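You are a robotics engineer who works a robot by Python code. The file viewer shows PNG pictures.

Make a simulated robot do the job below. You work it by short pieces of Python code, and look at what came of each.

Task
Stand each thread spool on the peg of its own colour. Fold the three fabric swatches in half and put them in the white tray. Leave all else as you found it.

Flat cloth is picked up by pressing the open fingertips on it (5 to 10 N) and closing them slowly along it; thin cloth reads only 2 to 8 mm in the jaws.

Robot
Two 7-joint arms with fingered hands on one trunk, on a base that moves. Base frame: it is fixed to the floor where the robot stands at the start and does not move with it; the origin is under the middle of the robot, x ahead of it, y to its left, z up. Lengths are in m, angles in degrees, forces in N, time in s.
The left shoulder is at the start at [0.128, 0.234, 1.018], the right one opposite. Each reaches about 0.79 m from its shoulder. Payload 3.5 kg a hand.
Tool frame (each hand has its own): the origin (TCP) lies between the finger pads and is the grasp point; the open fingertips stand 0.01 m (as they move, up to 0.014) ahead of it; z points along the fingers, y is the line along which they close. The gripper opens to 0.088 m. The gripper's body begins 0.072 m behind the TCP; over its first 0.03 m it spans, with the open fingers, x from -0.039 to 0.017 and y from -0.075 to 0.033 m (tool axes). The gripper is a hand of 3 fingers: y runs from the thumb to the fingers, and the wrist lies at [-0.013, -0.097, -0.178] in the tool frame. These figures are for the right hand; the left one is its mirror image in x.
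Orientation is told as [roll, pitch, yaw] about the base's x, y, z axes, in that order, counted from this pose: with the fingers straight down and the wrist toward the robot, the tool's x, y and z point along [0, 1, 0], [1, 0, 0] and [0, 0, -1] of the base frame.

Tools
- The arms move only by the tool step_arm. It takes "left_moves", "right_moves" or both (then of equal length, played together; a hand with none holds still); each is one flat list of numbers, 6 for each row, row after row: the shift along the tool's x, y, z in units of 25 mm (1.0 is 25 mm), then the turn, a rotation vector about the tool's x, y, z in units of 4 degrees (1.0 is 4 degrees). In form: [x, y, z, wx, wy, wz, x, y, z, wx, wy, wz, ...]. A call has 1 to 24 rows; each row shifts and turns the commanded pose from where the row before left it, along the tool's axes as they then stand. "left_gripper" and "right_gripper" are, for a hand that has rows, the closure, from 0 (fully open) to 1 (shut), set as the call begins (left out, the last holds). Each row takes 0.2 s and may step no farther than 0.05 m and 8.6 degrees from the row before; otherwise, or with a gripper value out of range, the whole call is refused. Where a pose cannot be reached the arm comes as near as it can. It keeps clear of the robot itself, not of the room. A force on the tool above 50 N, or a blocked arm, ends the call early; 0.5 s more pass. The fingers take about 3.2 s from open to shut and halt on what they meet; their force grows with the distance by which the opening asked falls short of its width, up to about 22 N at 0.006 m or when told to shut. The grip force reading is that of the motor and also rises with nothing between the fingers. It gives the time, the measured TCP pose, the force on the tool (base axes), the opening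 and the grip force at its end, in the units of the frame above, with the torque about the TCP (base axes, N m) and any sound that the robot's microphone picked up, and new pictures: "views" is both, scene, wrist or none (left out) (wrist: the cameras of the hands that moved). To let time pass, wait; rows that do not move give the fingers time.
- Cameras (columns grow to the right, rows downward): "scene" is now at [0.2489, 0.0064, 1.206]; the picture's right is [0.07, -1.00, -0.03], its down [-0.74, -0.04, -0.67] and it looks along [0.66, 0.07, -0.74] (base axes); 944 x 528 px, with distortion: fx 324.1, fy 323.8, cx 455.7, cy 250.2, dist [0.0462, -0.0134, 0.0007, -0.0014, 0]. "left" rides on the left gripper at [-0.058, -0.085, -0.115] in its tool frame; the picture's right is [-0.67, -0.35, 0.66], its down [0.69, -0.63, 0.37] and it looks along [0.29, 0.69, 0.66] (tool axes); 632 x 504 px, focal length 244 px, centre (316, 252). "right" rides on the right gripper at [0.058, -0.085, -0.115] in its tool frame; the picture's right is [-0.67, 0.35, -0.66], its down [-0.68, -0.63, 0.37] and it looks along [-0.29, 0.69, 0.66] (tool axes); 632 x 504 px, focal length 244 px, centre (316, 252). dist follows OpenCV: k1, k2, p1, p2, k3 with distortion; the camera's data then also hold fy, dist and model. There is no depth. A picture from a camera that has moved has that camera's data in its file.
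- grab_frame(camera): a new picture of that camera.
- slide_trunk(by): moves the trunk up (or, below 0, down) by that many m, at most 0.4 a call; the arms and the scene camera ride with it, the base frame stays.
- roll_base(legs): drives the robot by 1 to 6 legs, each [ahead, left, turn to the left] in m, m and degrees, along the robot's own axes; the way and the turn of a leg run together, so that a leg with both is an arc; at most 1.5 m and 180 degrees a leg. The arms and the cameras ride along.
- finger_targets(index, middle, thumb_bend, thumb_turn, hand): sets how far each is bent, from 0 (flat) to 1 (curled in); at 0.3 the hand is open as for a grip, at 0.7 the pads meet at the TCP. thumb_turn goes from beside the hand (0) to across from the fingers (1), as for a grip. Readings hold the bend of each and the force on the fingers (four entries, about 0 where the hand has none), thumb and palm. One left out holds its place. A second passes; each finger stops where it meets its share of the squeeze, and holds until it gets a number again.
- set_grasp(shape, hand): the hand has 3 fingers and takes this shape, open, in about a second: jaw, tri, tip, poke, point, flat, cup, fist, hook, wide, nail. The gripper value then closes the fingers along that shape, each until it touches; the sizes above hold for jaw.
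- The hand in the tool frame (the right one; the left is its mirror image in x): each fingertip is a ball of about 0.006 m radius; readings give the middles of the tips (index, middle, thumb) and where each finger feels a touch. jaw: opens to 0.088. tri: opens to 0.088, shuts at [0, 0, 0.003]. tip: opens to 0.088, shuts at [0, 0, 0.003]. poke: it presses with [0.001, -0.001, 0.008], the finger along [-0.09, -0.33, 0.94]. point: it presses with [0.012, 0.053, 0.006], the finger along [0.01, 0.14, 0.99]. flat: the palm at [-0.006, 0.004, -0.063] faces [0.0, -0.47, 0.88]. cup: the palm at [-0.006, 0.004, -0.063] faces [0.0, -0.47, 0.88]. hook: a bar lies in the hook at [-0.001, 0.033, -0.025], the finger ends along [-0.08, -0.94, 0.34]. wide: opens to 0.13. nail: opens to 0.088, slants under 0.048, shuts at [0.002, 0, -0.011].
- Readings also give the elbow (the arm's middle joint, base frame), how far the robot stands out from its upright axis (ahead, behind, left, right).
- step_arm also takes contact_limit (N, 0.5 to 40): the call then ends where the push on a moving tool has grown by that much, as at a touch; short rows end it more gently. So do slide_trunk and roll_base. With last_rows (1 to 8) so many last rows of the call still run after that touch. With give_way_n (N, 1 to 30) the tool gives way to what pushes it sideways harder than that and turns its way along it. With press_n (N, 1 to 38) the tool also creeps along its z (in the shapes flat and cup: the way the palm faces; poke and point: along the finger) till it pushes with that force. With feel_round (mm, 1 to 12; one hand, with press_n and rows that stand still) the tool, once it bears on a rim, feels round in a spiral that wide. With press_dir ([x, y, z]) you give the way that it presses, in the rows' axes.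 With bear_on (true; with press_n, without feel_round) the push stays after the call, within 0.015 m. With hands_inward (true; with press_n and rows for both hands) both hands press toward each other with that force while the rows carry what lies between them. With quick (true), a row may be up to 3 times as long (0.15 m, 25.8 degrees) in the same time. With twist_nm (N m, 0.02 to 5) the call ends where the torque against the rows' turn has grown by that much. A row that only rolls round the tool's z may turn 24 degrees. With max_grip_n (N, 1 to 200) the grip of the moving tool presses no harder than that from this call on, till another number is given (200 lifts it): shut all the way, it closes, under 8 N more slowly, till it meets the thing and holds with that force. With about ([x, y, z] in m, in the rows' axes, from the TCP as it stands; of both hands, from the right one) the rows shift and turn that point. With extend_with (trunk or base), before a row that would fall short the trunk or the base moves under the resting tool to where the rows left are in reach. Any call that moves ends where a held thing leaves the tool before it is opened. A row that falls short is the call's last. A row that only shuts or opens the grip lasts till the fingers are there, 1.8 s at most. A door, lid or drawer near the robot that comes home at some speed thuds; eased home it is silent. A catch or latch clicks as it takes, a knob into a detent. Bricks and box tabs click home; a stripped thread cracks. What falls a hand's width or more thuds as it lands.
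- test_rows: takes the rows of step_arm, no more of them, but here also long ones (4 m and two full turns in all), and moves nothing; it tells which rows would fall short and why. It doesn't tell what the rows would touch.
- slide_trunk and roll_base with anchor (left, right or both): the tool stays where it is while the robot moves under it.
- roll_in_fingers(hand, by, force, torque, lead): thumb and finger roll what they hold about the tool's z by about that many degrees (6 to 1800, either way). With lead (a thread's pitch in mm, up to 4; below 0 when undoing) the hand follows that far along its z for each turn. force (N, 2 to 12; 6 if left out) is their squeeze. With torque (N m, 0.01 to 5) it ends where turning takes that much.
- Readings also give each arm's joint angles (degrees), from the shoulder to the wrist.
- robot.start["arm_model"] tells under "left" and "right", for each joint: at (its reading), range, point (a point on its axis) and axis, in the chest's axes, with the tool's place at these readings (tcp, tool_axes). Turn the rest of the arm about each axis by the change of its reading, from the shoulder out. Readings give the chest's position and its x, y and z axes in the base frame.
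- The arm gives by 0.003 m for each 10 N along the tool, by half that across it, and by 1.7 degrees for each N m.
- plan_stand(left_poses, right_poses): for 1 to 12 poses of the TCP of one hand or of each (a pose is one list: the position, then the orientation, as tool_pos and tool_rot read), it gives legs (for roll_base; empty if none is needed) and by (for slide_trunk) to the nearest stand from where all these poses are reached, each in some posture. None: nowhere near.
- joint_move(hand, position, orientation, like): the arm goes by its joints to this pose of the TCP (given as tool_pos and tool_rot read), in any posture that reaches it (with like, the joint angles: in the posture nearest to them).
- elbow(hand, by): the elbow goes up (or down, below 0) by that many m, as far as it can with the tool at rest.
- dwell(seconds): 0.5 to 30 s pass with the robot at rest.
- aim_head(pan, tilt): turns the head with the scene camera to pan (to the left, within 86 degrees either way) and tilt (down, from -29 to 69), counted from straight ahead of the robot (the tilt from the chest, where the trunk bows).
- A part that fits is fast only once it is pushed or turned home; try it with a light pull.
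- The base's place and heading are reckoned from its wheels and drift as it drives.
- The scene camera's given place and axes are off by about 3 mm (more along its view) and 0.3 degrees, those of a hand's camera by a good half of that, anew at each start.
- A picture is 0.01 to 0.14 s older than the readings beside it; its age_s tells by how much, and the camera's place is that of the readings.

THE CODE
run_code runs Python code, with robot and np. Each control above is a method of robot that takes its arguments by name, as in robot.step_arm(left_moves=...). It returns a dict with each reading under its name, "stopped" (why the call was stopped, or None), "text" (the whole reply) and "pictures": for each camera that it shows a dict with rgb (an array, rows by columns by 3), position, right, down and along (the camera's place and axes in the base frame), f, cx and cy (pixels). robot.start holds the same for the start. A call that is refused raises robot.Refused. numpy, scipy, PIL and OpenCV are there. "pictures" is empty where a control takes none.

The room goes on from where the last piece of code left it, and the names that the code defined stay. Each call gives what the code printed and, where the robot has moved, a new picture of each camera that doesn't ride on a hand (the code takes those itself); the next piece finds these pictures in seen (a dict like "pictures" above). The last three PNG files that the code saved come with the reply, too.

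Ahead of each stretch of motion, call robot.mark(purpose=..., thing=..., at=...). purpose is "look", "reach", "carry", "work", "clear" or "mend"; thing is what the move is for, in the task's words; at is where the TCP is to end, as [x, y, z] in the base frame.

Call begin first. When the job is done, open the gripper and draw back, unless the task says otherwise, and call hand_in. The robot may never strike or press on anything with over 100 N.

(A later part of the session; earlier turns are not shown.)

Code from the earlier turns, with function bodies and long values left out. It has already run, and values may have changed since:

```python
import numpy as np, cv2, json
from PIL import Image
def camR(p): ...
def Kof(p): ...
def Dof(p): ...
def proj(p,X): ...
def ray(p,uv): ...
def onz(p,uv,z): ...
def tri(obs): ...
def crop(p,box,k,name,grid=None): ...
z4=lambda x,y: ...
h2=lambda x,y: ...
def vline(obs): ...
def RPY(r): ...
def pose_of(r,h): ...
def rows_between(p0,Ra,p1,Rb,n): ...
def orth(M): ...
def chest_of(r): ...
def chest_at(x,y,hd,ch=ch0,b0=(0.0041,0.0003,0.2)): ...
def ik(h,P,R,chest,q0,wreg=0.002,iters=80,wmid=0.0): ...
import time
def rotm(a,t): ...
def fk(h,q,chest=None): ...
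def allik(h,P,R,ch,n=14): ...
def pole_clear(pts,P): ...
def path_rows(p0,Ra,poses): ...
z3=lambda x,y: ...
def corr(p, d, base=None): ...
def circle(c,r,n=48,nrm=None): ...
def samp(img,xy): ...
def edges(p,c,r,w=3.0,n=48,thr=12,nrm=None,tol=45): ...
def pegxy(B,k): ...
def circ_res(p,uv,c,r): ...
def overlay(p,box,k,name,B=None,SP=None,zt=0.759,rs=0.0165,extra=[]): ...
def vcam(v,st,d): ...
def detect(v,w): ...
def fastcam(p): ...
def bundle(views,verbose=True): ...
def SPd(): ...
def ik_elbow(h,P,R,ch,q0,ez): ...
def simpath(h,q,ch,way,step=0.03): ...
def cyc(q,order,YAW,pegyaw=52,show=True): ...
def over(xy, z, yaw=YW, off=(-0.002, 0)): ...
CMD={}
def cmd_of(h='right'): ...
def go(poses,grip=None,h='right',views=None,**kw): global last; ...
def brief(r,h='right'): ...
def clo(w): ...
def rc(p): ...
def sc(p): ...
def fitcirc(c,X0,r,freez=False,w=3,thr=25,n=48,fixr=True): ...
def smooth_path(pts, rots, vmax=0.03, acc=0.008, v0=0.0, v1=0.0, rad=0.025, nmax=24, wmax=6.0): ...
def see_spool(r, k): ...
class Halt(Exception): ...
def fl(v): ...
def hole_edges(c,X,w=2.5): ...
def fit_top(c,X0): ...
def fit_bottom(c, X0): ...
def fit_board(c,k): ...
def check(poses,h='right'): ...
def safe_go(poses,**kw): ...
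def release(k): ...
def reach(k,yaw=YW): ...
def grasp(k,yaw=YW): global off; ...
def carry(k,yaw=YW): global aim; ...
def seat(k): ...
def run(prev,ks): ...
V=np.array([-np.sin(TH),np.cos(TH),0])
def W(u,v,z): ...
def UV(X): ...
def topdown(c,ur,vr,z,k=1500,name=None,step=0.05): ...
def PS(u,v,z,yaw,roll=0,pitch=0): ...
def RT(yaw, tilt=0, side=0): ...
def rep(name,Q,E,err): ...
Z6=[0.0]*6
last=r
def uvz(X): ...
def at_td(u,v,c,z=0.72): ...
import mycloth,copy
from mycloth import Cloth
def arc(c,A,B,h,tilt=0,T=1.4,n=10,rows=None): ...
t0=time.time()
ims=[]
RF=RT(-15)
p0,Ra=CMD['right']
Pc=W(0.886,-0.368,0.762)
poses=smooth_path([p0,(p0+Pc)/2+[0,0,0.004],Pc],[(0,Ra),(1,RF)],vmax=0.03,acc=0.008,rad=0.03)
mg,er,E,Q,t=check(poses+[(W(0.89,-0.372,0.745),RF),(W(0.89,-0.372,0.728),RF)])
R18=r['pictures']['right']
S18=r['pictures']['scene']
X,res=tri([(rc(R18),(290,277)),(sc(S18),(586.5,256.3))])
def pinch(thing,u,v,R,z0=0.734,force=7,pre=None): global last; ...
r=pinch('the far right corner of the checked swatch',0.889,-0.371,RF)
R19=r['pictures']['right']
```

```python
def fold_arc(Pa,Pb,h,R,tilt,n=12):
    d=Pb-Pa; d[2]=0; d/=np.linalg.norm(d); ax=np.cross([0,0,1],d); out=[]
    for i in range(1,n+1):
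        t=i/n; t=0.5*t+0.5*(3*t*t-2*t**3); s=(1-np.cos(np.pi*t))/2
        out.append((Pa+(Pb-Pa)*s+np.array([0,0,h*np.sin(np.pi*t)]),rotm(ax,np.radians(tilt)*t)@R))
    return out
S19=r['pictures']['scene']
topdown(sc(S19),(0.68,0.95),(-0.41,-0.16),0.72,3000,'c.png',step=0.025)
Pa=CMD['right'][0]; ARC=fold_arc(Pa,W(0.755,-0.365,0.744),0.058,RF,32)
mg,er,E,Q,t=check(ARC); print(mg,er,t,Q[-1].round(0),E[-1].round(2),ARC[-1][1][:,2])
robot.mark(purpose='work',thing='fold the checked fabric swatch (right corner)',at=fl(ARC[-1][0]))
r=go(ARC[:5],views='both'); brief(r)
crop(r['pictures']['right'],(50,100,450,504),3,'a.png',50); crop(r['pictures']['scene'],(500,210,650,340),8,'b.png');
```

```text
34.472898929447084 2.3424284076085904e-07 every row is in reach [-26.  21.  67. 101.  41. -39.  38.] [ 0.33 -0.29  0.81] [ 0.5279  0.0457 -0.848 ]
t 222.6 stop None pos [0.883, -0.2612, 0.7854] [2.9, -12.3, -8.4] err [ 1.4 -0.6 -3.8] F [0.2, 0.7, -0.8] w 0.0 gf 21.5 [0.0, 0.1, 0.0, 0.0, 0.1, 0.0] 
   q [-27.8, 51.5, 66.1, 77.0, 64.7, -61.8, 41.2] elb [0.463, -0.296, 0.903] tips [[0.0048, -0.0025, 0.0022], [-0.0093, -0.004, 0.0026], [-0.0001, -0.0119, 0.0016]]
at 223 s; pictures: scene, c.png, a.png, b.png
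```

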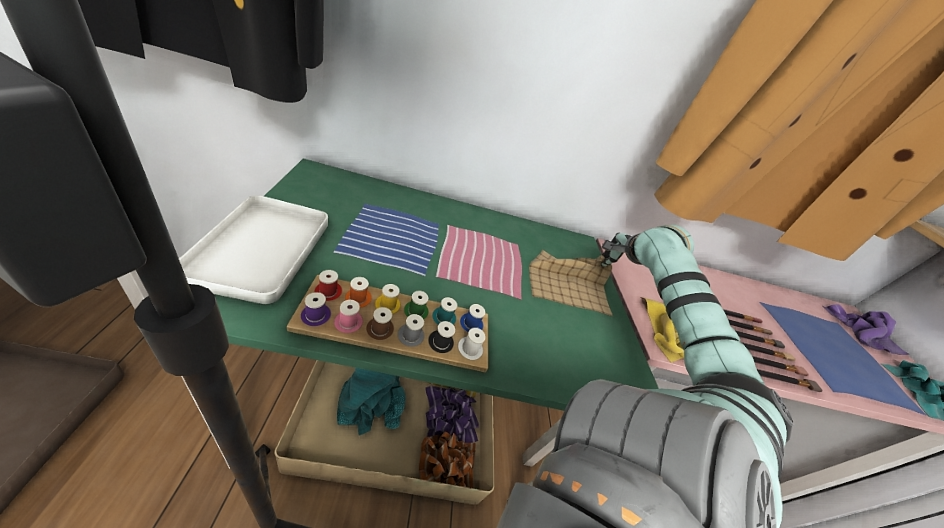

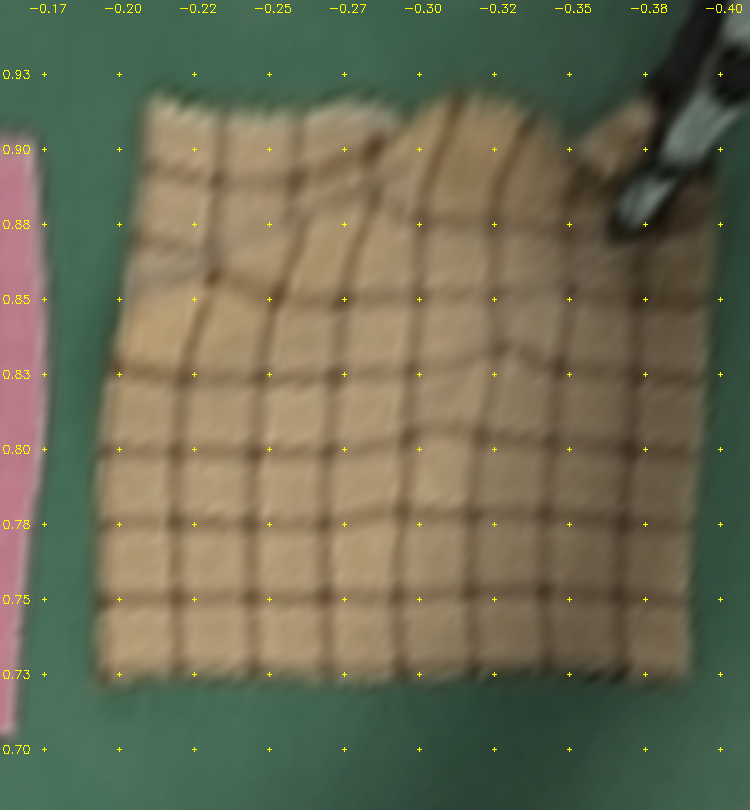

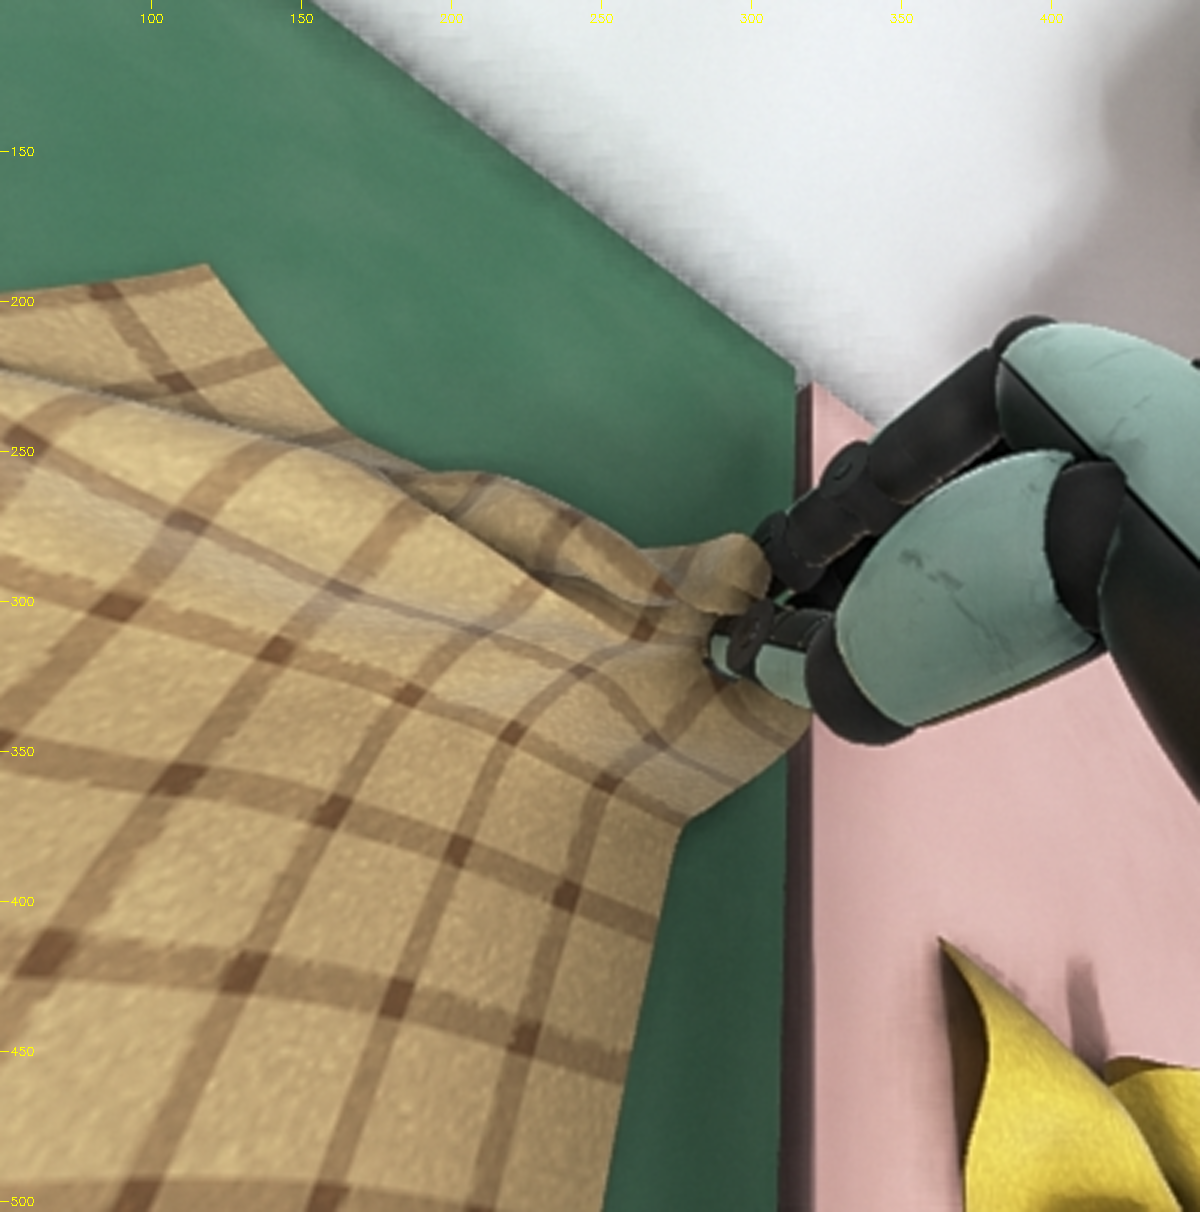

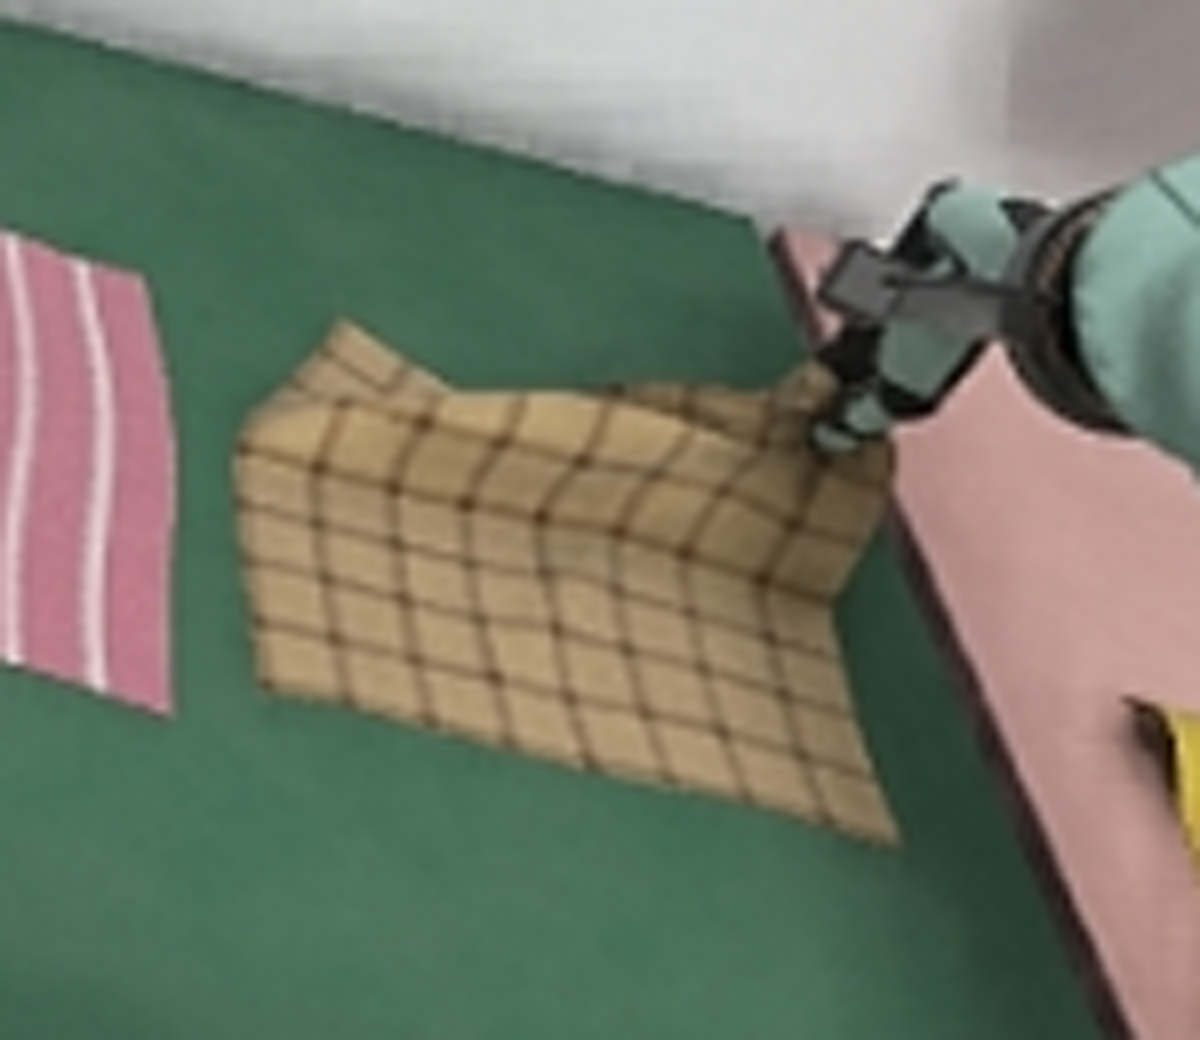

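```python
R20=r['pictures']['right']; S20=r['pictures']['scene']; Pt,Rt=pose_of(r,'right')
w3=lambda x,y:(50+x/3-.5,100+y/3-.5); s8=lambda x,y:(500+x/8-.5,210+y/8-.5)
for name,a,b in (('r3c7',(660,740),(797,523)),('r4c7',(607,785),(765,580)),('r5c7',(567,895),(772,632)),('r4c8',(685,820),(835,598)),('r3c6',(585,668),(728,493)),('r2c6',(645,628),(775,455)),('r0c7',(740,535),(815,362)),('r0c0',(208,264),(345,320)),('r2c7',(722,683),(822,465))):
    X,res=tri([(rc(R20),w3(*a)),(sc(S20),s8(*b))]); print(name,uvz(X),'tool',(Rt.T@(X-Pt)).round(3),res)
print(uvz(Pt))
print('near corners',UV(onz(sc(S20),[s8(258,688),s8(902,847)],0.72)))
```

```text
r3c7 [ 0.8272 -0.3721  0.746 ] tool [-0.009 -0.023  0.035] [array([-0.2, -0.2]), array([0.1, 0. ])]
r4c7 [ 0.8249 -0.3742  0.7223] tool [-0.013 -0.03   0.057] [array([-0.2, -0.1]), array([0.1, 0. ])]
r5c7 [ 0.8011 -0.3702  0.722 ] tool [-0.015 -0.053  0.053] [array([-0.3, -0.2]), array([0.1, 0. ])]
r4c8 [ 0.822  -0.3959  0.7247] tool [-0.034 -0.026  0.055] [array([-0.1, -0. ]), array([0., 0.])]
r3c6 [ 0.8378 -0.3528  0.7428] tool [ 0.012 -0.019  0.04 ] [array([0.4, 0.5]), array([-0.2, -0.1])]
r2c6 [ 0.8402 -0.3573  0.7607] tool [ 0.009 -0.012  0.023] [array([2.3, 2.6]), array([-0.9, -0.5])]
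r0c7 [ 0.8438 -0.3531  0.7955] tool [ 0.016 -0.002 -0.01 ] [array([0.8, 0.9]), array([-0.3, -0.1])]
r0c0 [ 0.9088 -0.2438  0.7208] tool [0.135 0.015 0.076] [array([-0.3,  1.4]), array([-0. , -0.4])]
r2c7 [ 0.8333 -0.3717  0.766 ] tool [-0.006 -0.013  0.017] [array([-1.6, -0.9]), array([0.5, 0.1])]
[ 0.8436 -0.3691  0.7854]
near corners [[ 0.7239 -0.1919]
 [ 0.7239 -0.3898]]
at 223 s; pictures: none, as the robot has not moved
```

```python
Rk=lambda t: rotm(-V,np.radians(t))@RF
rest=[(W(0.828,-0.368,0.793),Rk(17)),(W(0.811,-0.367,0.791),Rk(22.5)),(W(0.796,-0.366,0.784),Rk(28)),(W(0.783,-0.365,0.773),Rk(33.5)),(W(0.774,-0.364,0.761),Rk(38.5)),(W(0.770,-0.364,0.750),Rk(42))]
out=[(W(0.770,-0.364,0.751),Rk(42))]*3+[(W(0.762,-0.364,0.757),Rk(42)),(W(0.748,-0.362,0.768),Rk(40)),(W(0.738,-0.355,0.785),Rk(35)),(W(0.74,-0.343,0.80),Rk(29))]
mg,er,E,Q,t=check(rest+out); print(mg,er,t,Q.min(0).round(0),Q.max(0).round(0),E[E[:,2].argmin()].round(2))
r=go(rest,views='both'); brief(r)
crop(r['pictures']['right'],(50,100,450,504),3,'a.png',50); crop(r['pictures']['scene'],(500,210,650,350),8,'b.png');
```

```text
31.522607405973915 1.0612687662068283e-07 every row is in reach [-31.  17.  68.  84.  36. -59.  32.] [-22.  46.  72. 112.  62. -25.  47.] [ 0.33 -0.28  0.79]
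t 224.3 stop None pos [0.8104, -0.266, 0.7472] [13.1, -40.4, -12.8] err [ 1.1 -0.7 -2.8] F [-1.4, 1.4, -1.2] w 0.0 gf 22.1 [0.1, 0.0, 0.0, 0.0, 0.1, 0.0] 
   q [-21.5, 18.7, 68.6, 97.8, 35.3, -24.2, 31.6] elb [0.331, -0.274, 0.794] tips [[0.0045, -0.0029, 0.0016], [-0.0093, -0.004, 0.0026], [-0.0001, -0.0116, 0.0023]]
at 224 s; pictures: scene, a.png, b.png
```

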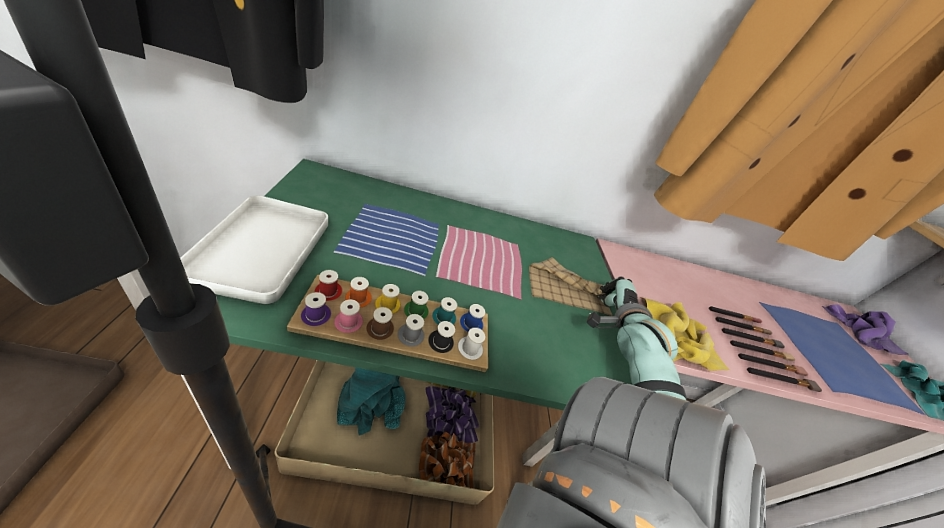

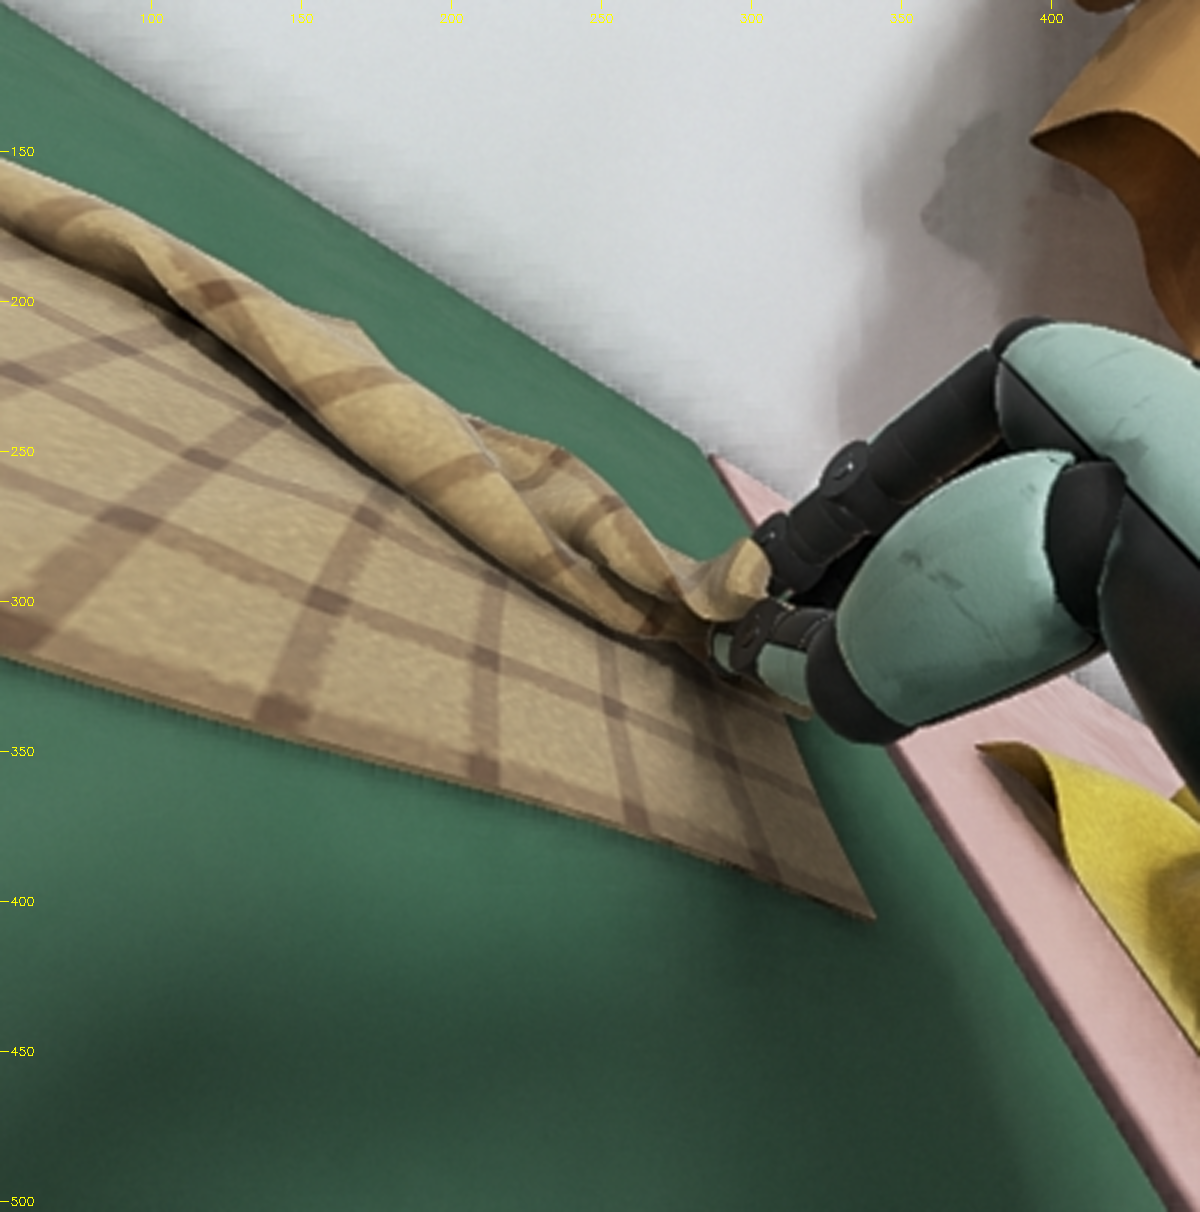

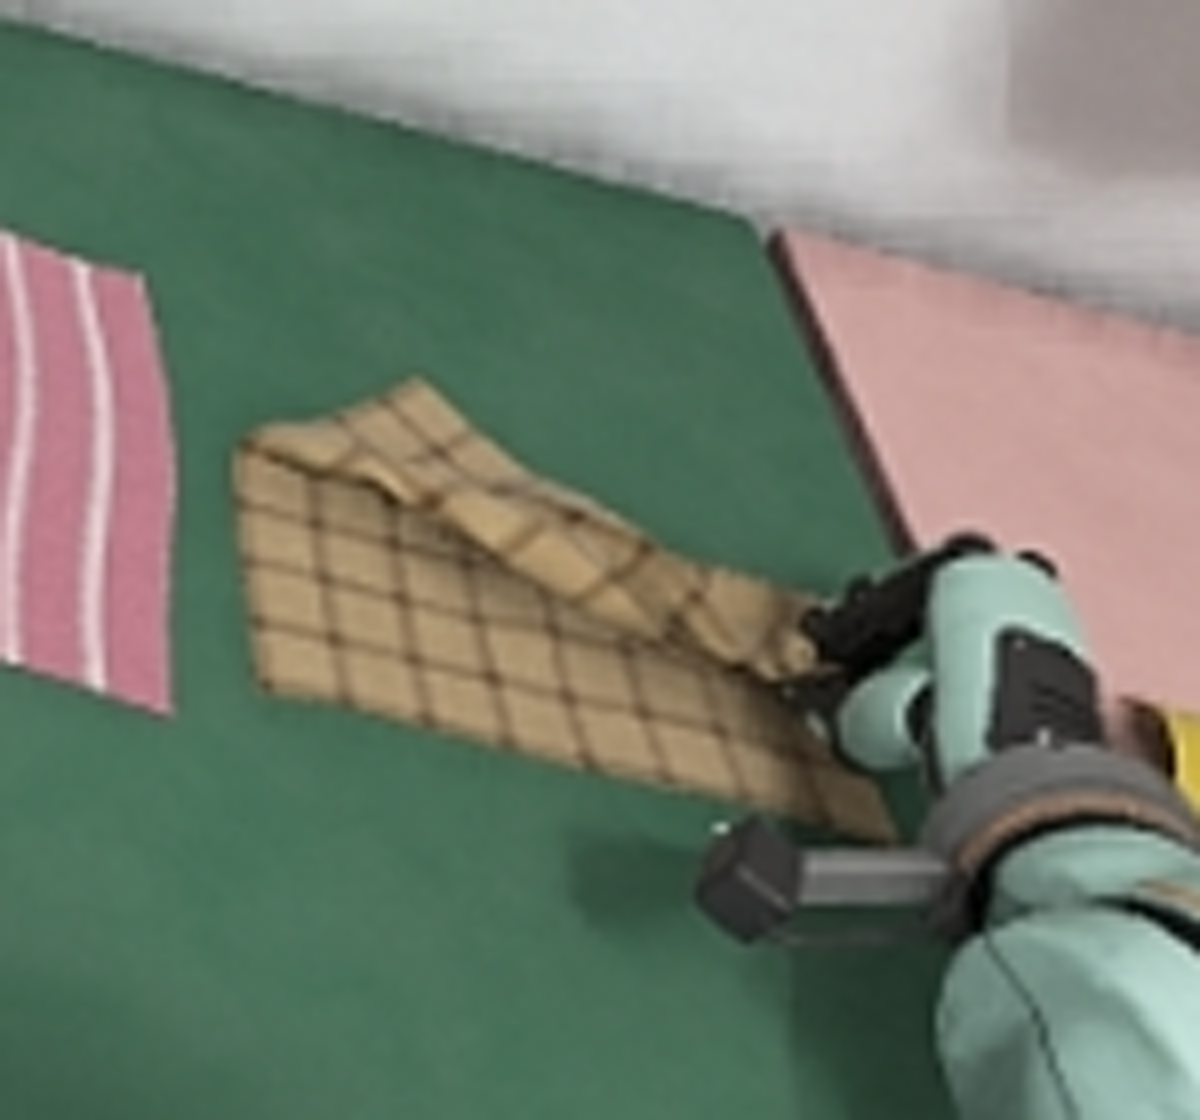

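```python
r=go([(W(0.764,-0.3655,0.750),Rk(42)),(W(0.758,-0.367,0.750),Rk(42))])
out=[(W(0.758,-0.367,0.750),Rk(42))]*3+[(W(0.752,-0.367,0.748),Rk(35)),(W(0.741,-0.367,0.745),Rk(28)),(W(0.726,-0.367,0.744),Rk(21)),(W(0.711,-0.367,0.748),Rk(15)),(W(0.703,-0.364,0.765),Rk(10)),(W(0.708,-0.357,0.787),Rk(6)),(W(0.725,-0.347,0.803),Rk(3))]
mg,er,E,Q,t=check(out); print(mg,er,t,E[E[:,2].argmin()].round(2))
robot.mark(purpose='clear',thing='checked fabric swatch (right corner)',at=fl(out[-1][0]))
r=go(out,grip=clo(0.034),views='both'); brief(r)
def show(r,ur,vr,k=3200):
    topdown(rc(r['pictures']['right']),ur,vr,0.722,k,'c.png',step=0.025); topdown(sc(r['pictures']['scene']),ur,vr,0.722,k,'b.png',step=0.025); crop(r['pictures']['right'],(0,50,450,504),2.5,'a.png',50)
show(r,(0.68,0.93),(-0.42,-0.16))
```

```text
19.238124152215633 1.1697512255385132e-08 every row is in reach [ 0.32 -0.28  0.8 ]
t 229.1 stop None pos [0.7638, -0.2546, 0.7992] [0.6, -2.8, -7.8] err [ 1.2 -0.6 -3.8] F [0.0, -0.4, -1.0] w 0.0348 gf 0.0 [0.0, 0.0, 0.0, 0.0, 0.0, 0.1] 
   q [-46.5, 41.7, 68.4, 103.8, 76.1, -74.9, 57.3] elb [0.385, -0.349, 0.944] tips [[0.0049, 0.023, 0.003], [-0.0094, 0.024, 0.0026], [-0.0006, -0.0241, 0.0018]]
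at 229 s; pictures: scene, c.png, b.png, a.png
```

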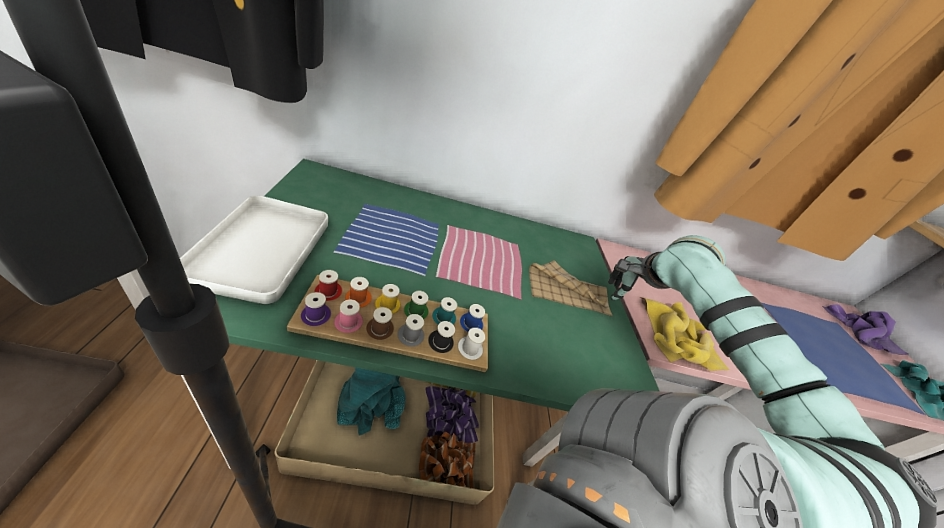

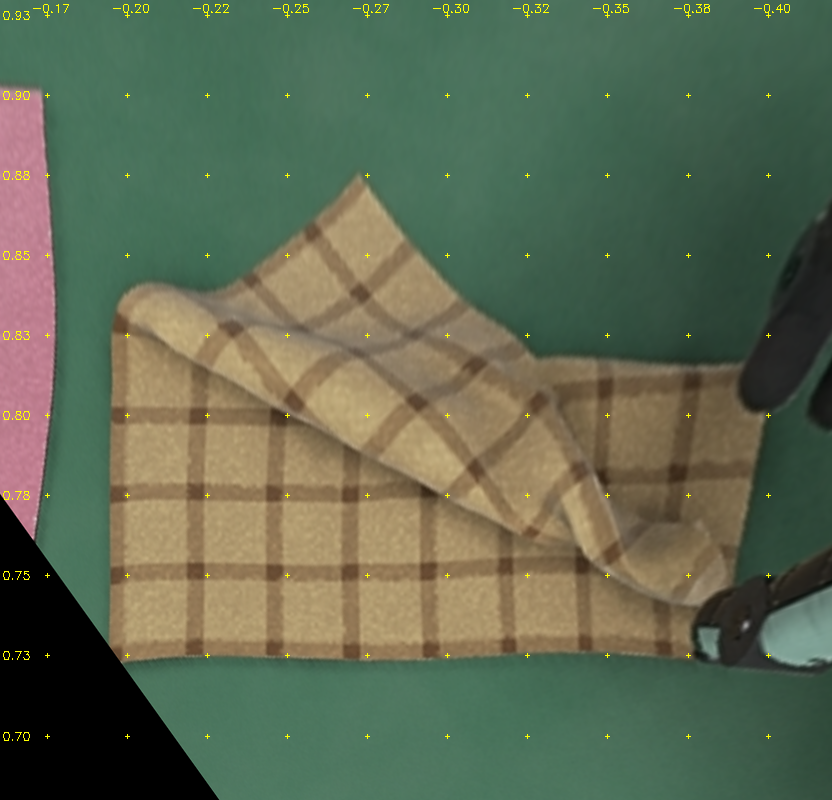

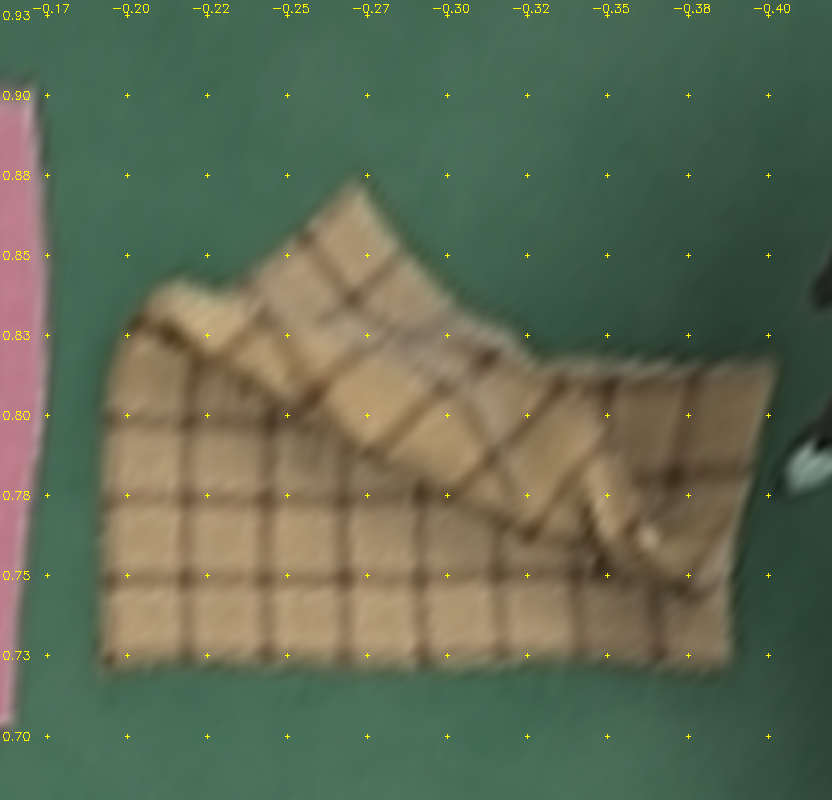

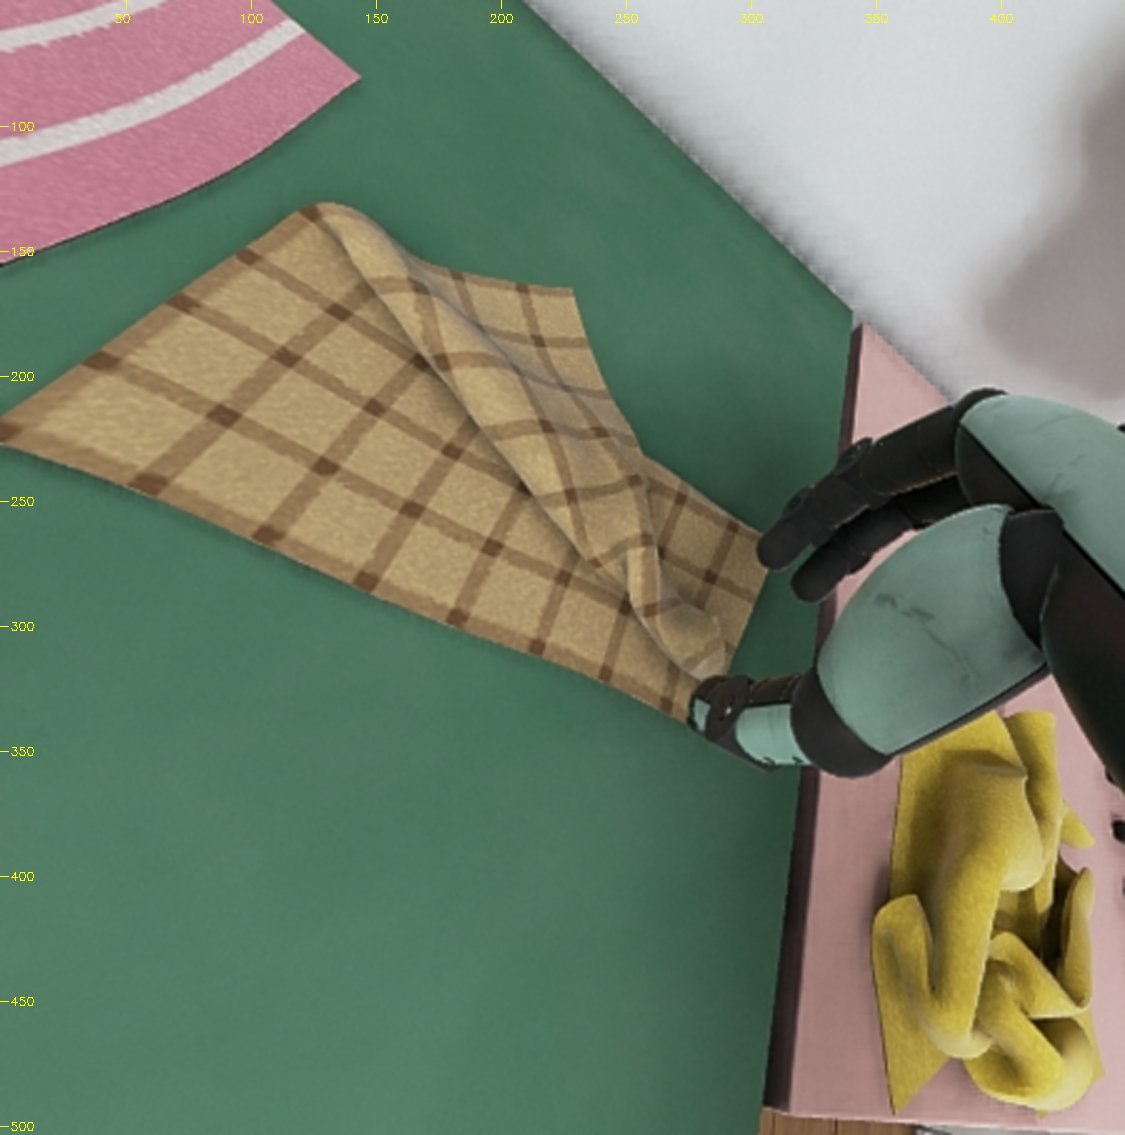

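```python
def approach(thing,u,v,R,via=None,w=0.034,zh=0.75):
    p0,Ra=CMD['right']; P=W(u,v,0.734); top=W(u,v,zh+0.012)
    pts=[p0]+([via] if via is not None else [])+[top,P]
    poses=smooth_path(pts,[(0,Ra),(0.8,R)],vmax=0.035,acc=0.007,rad=0.03)
    mg,er,E,Q,t=check(poses); print('approach',round(mg),round(er,4),t,Q[-1].round(0),uvz(E[E[:,2].argmin()]))
    if mg<5 or er>0.002 or 'every' not in t: raise Halt('approach')
    robot.mark(purpose='reach',thing=thing,at=fl([P[0],P[1],0.729]))
    r=go(poses,grip=clo(w),views='both'); brief(r)
    if r['stopped']: raise Halt(r['stopped'])
    return r
def squeeze(thing,force=7):
    global last
    P,R=CMD['right']; robot.mark(purpose='work',thing='pinch '+thing,at=fl([P[0],P[1],0.729]))
    r=robot.step_arm(right_moves=Z6*2,press_n=force); last=r; z1=r['right_tool_pos'][2]; f1=r['right_contact_force']
    r=robot.step_arm(right_moves=Z6*7,press_n=force,right_gripper=1.0,views='both'); last=r
    CMD['right']=(pose_of(r,'right')[0]-[0,0,0.0005],R); print('pressed at z',z1,f1); brief(r)
    return r
RF=RT(-5)
r=approach('checked fabric swatch, far left corner',0.868,-0.270,RF,via=W(0.82,-0.297,0.795))
r=squeeze('the far left corner of the checked swatch')
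crop(r['pictures']['right'],(150,170,400,450),4,'a.png',20); topdown(sc(r['pictures']['scene']),(0.68,0.93),(-0.42,-0.16),0.722,3200,'b.png',step=0.025);
```

```text
approach 19 0.0 every row is in reach [-21.  64.  47.  68.  75. -65.  40.] [ 0.4838 -0.3174  0.9236]
t 231.6 stop None pos [0.8967, -0.1604, 0.7303] [-0.2, 0.0, 2.0] err [ 1.8 -0.6 -3.7] F [-0.8, -1.2, 1.6] w 0.035 gf 0.0 [0.0, 0.0, 0.0, 0.0, 0.0, 0.0] 
   q [-19.7, 64.1, 46.8, 67.3, 74.7, -64.5, 40.0] elb [0.52, -0.251, 0.92] tips [[0.0049, 0.023, 0.003], [-0.0094, 0.024, 0.0026], [-0.0006, -0.0241, 0.0018]]
pressed at z 0.7301 [0.0, -0.9, 6.7]
t 235.7 stop None pos [0.8955, -0.1602, 0.7289] [-0.3, 0.0, 2.0] err [0.  0.  0.5] F [-3.2, 1.9, 7.1] w 0.0 gf 22.0 [0.0, 0.0, 0.0, 0.0, 0.0, 0.0] 
   q [-19.3, 64.0, 46.4, 67.0, 74.6, -64.3, 39.7] elb [0.521, -0.25, 0.919] tips [[0.0038, -0.0058, 0.0006], [-0.009, -0.0055, 0.0002], [-0.0021, -0.0093, 0.0006]]
at 236 s; pictures: scene, a.png, b.png
```

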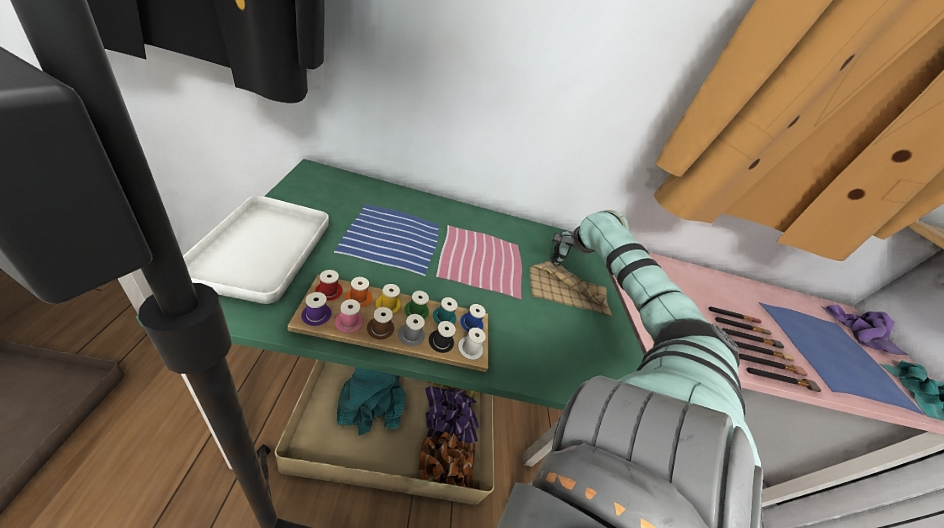

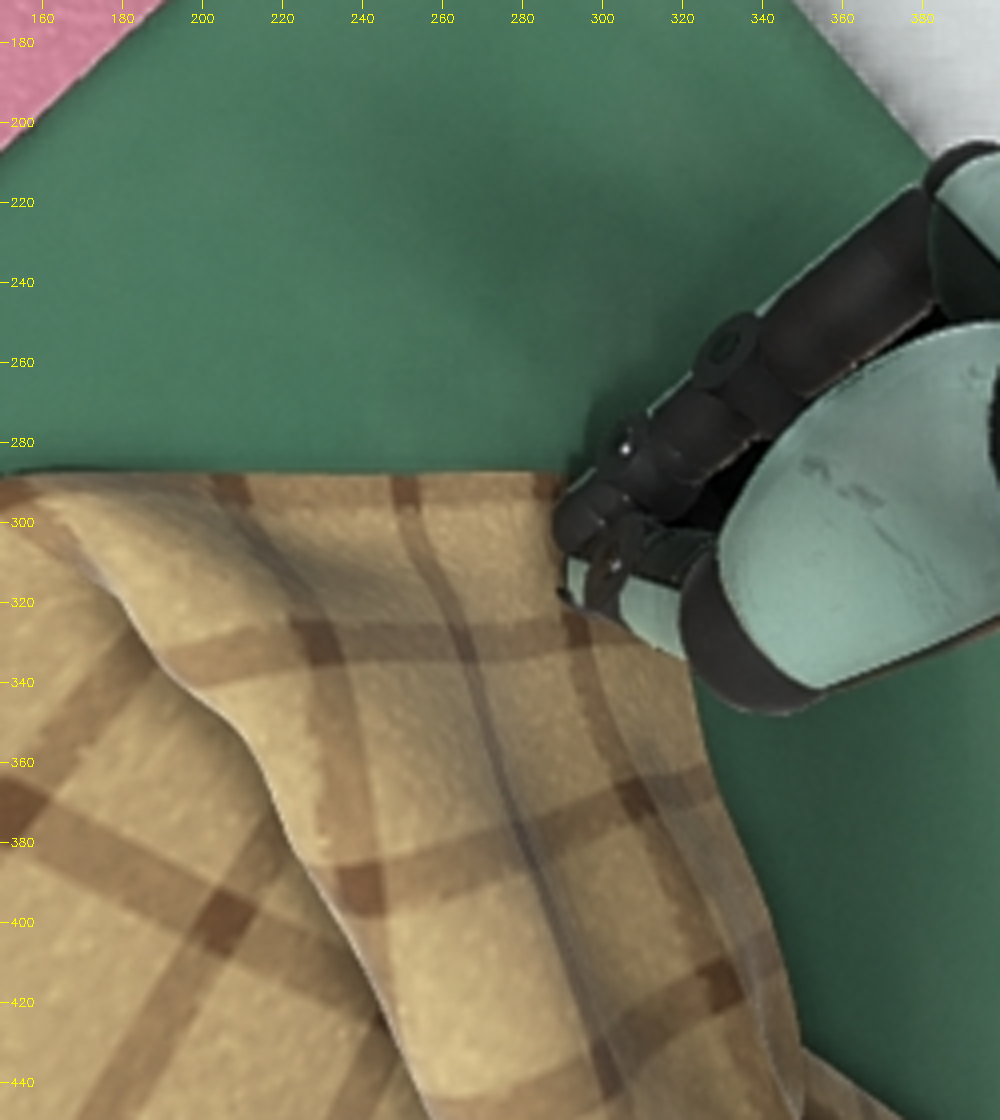

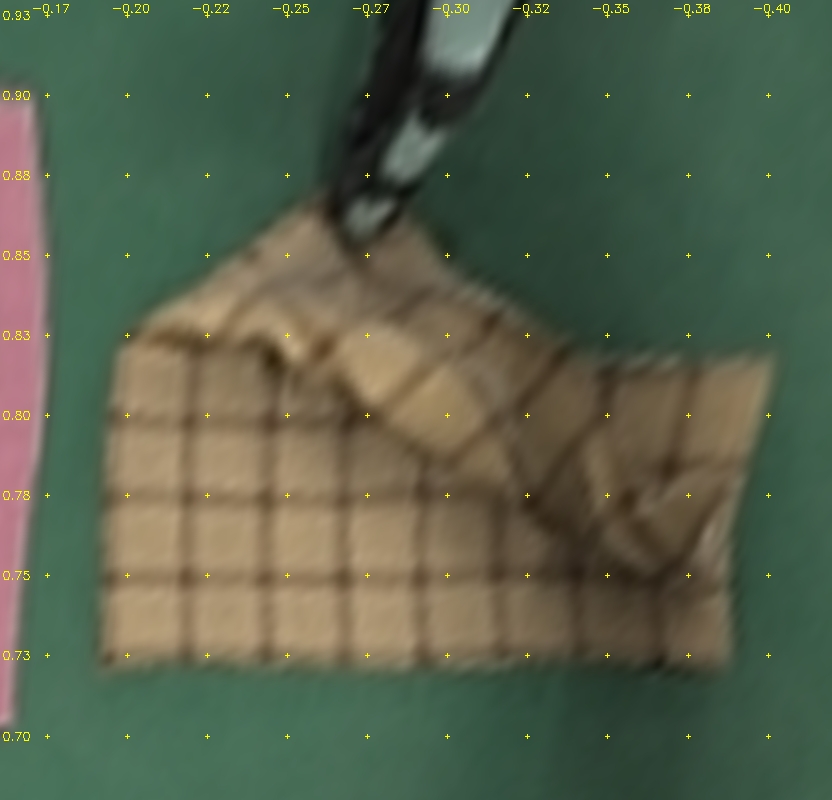

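```python
CMD['right']=(CMD['right'][0]-[0,0,0.0025],RF)
Pa=CMD['right'][0]; ARC=fold_arc(Pa,W(0.735,-0.202,0.742),0.062,RF,28)
mg,er,E,Q,t=check(ARC); print(mg,er,t,Q[-1].round(0),uvz(E[-1]),'cam',uvz(ARC[-1][0]+ARC[-1][1]@[0.058,-0.085,-0.115]),'wrist',uvz(ARC[-1][0]+ARC[-1][1]@[-0.013,-0.097,-0.178]))
robot.mark(purpose='work',thing='fold the checked fabric swatch (left corner)',at=fl(ARC[-1][0]))
r=go(ARC[:4],views='both'); brief(r)
crop(r['pictures']['right'],(50,100,450,504),3,'a.png',50); crop(r['pictures']['scene'],(500,210,650,340),8,'b.png');
```

```text
20.01482789976359 1.4724448270427798e-07 every row is in reach [-31.  36.  41. 123.  20. -74.  79.] [ 0.3472 -0.3563  0.857 ] cam [ 0.6178 -0.1176  0.7963] wrist [ 0.5717 -0.1729  0.8593]
t 236.7 stop stopped in row 3 (right hand): the held thing left the tool; the commanded pose is now the measured one pos [0.8867, -0.1573, 0.7566] [-1.6, -4.0, 2.0] err [0. 0. 0.] F [-0.3, 1.1, -2.4] w 0.0 gf 14.1 [0.0, 0.1, 0.1, 0.1, 0.1, 0.1] 
   q [-25.5, 62.2, 50.9, 77.3, 70.1, -65.3, 46.9] elb [0.505, -0.27, 0.927] tips [[0.005, -0.0035, 0.0006], [-0.0071, -0.0018, 0.0003], [-0.0003, -0.0071, 0.0002]]
   | stopped in row 3 (right hand): the held thing left the tool; the commanded pose is now the measured one
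at 237 s; pictures: scene, a.png, b.png
```

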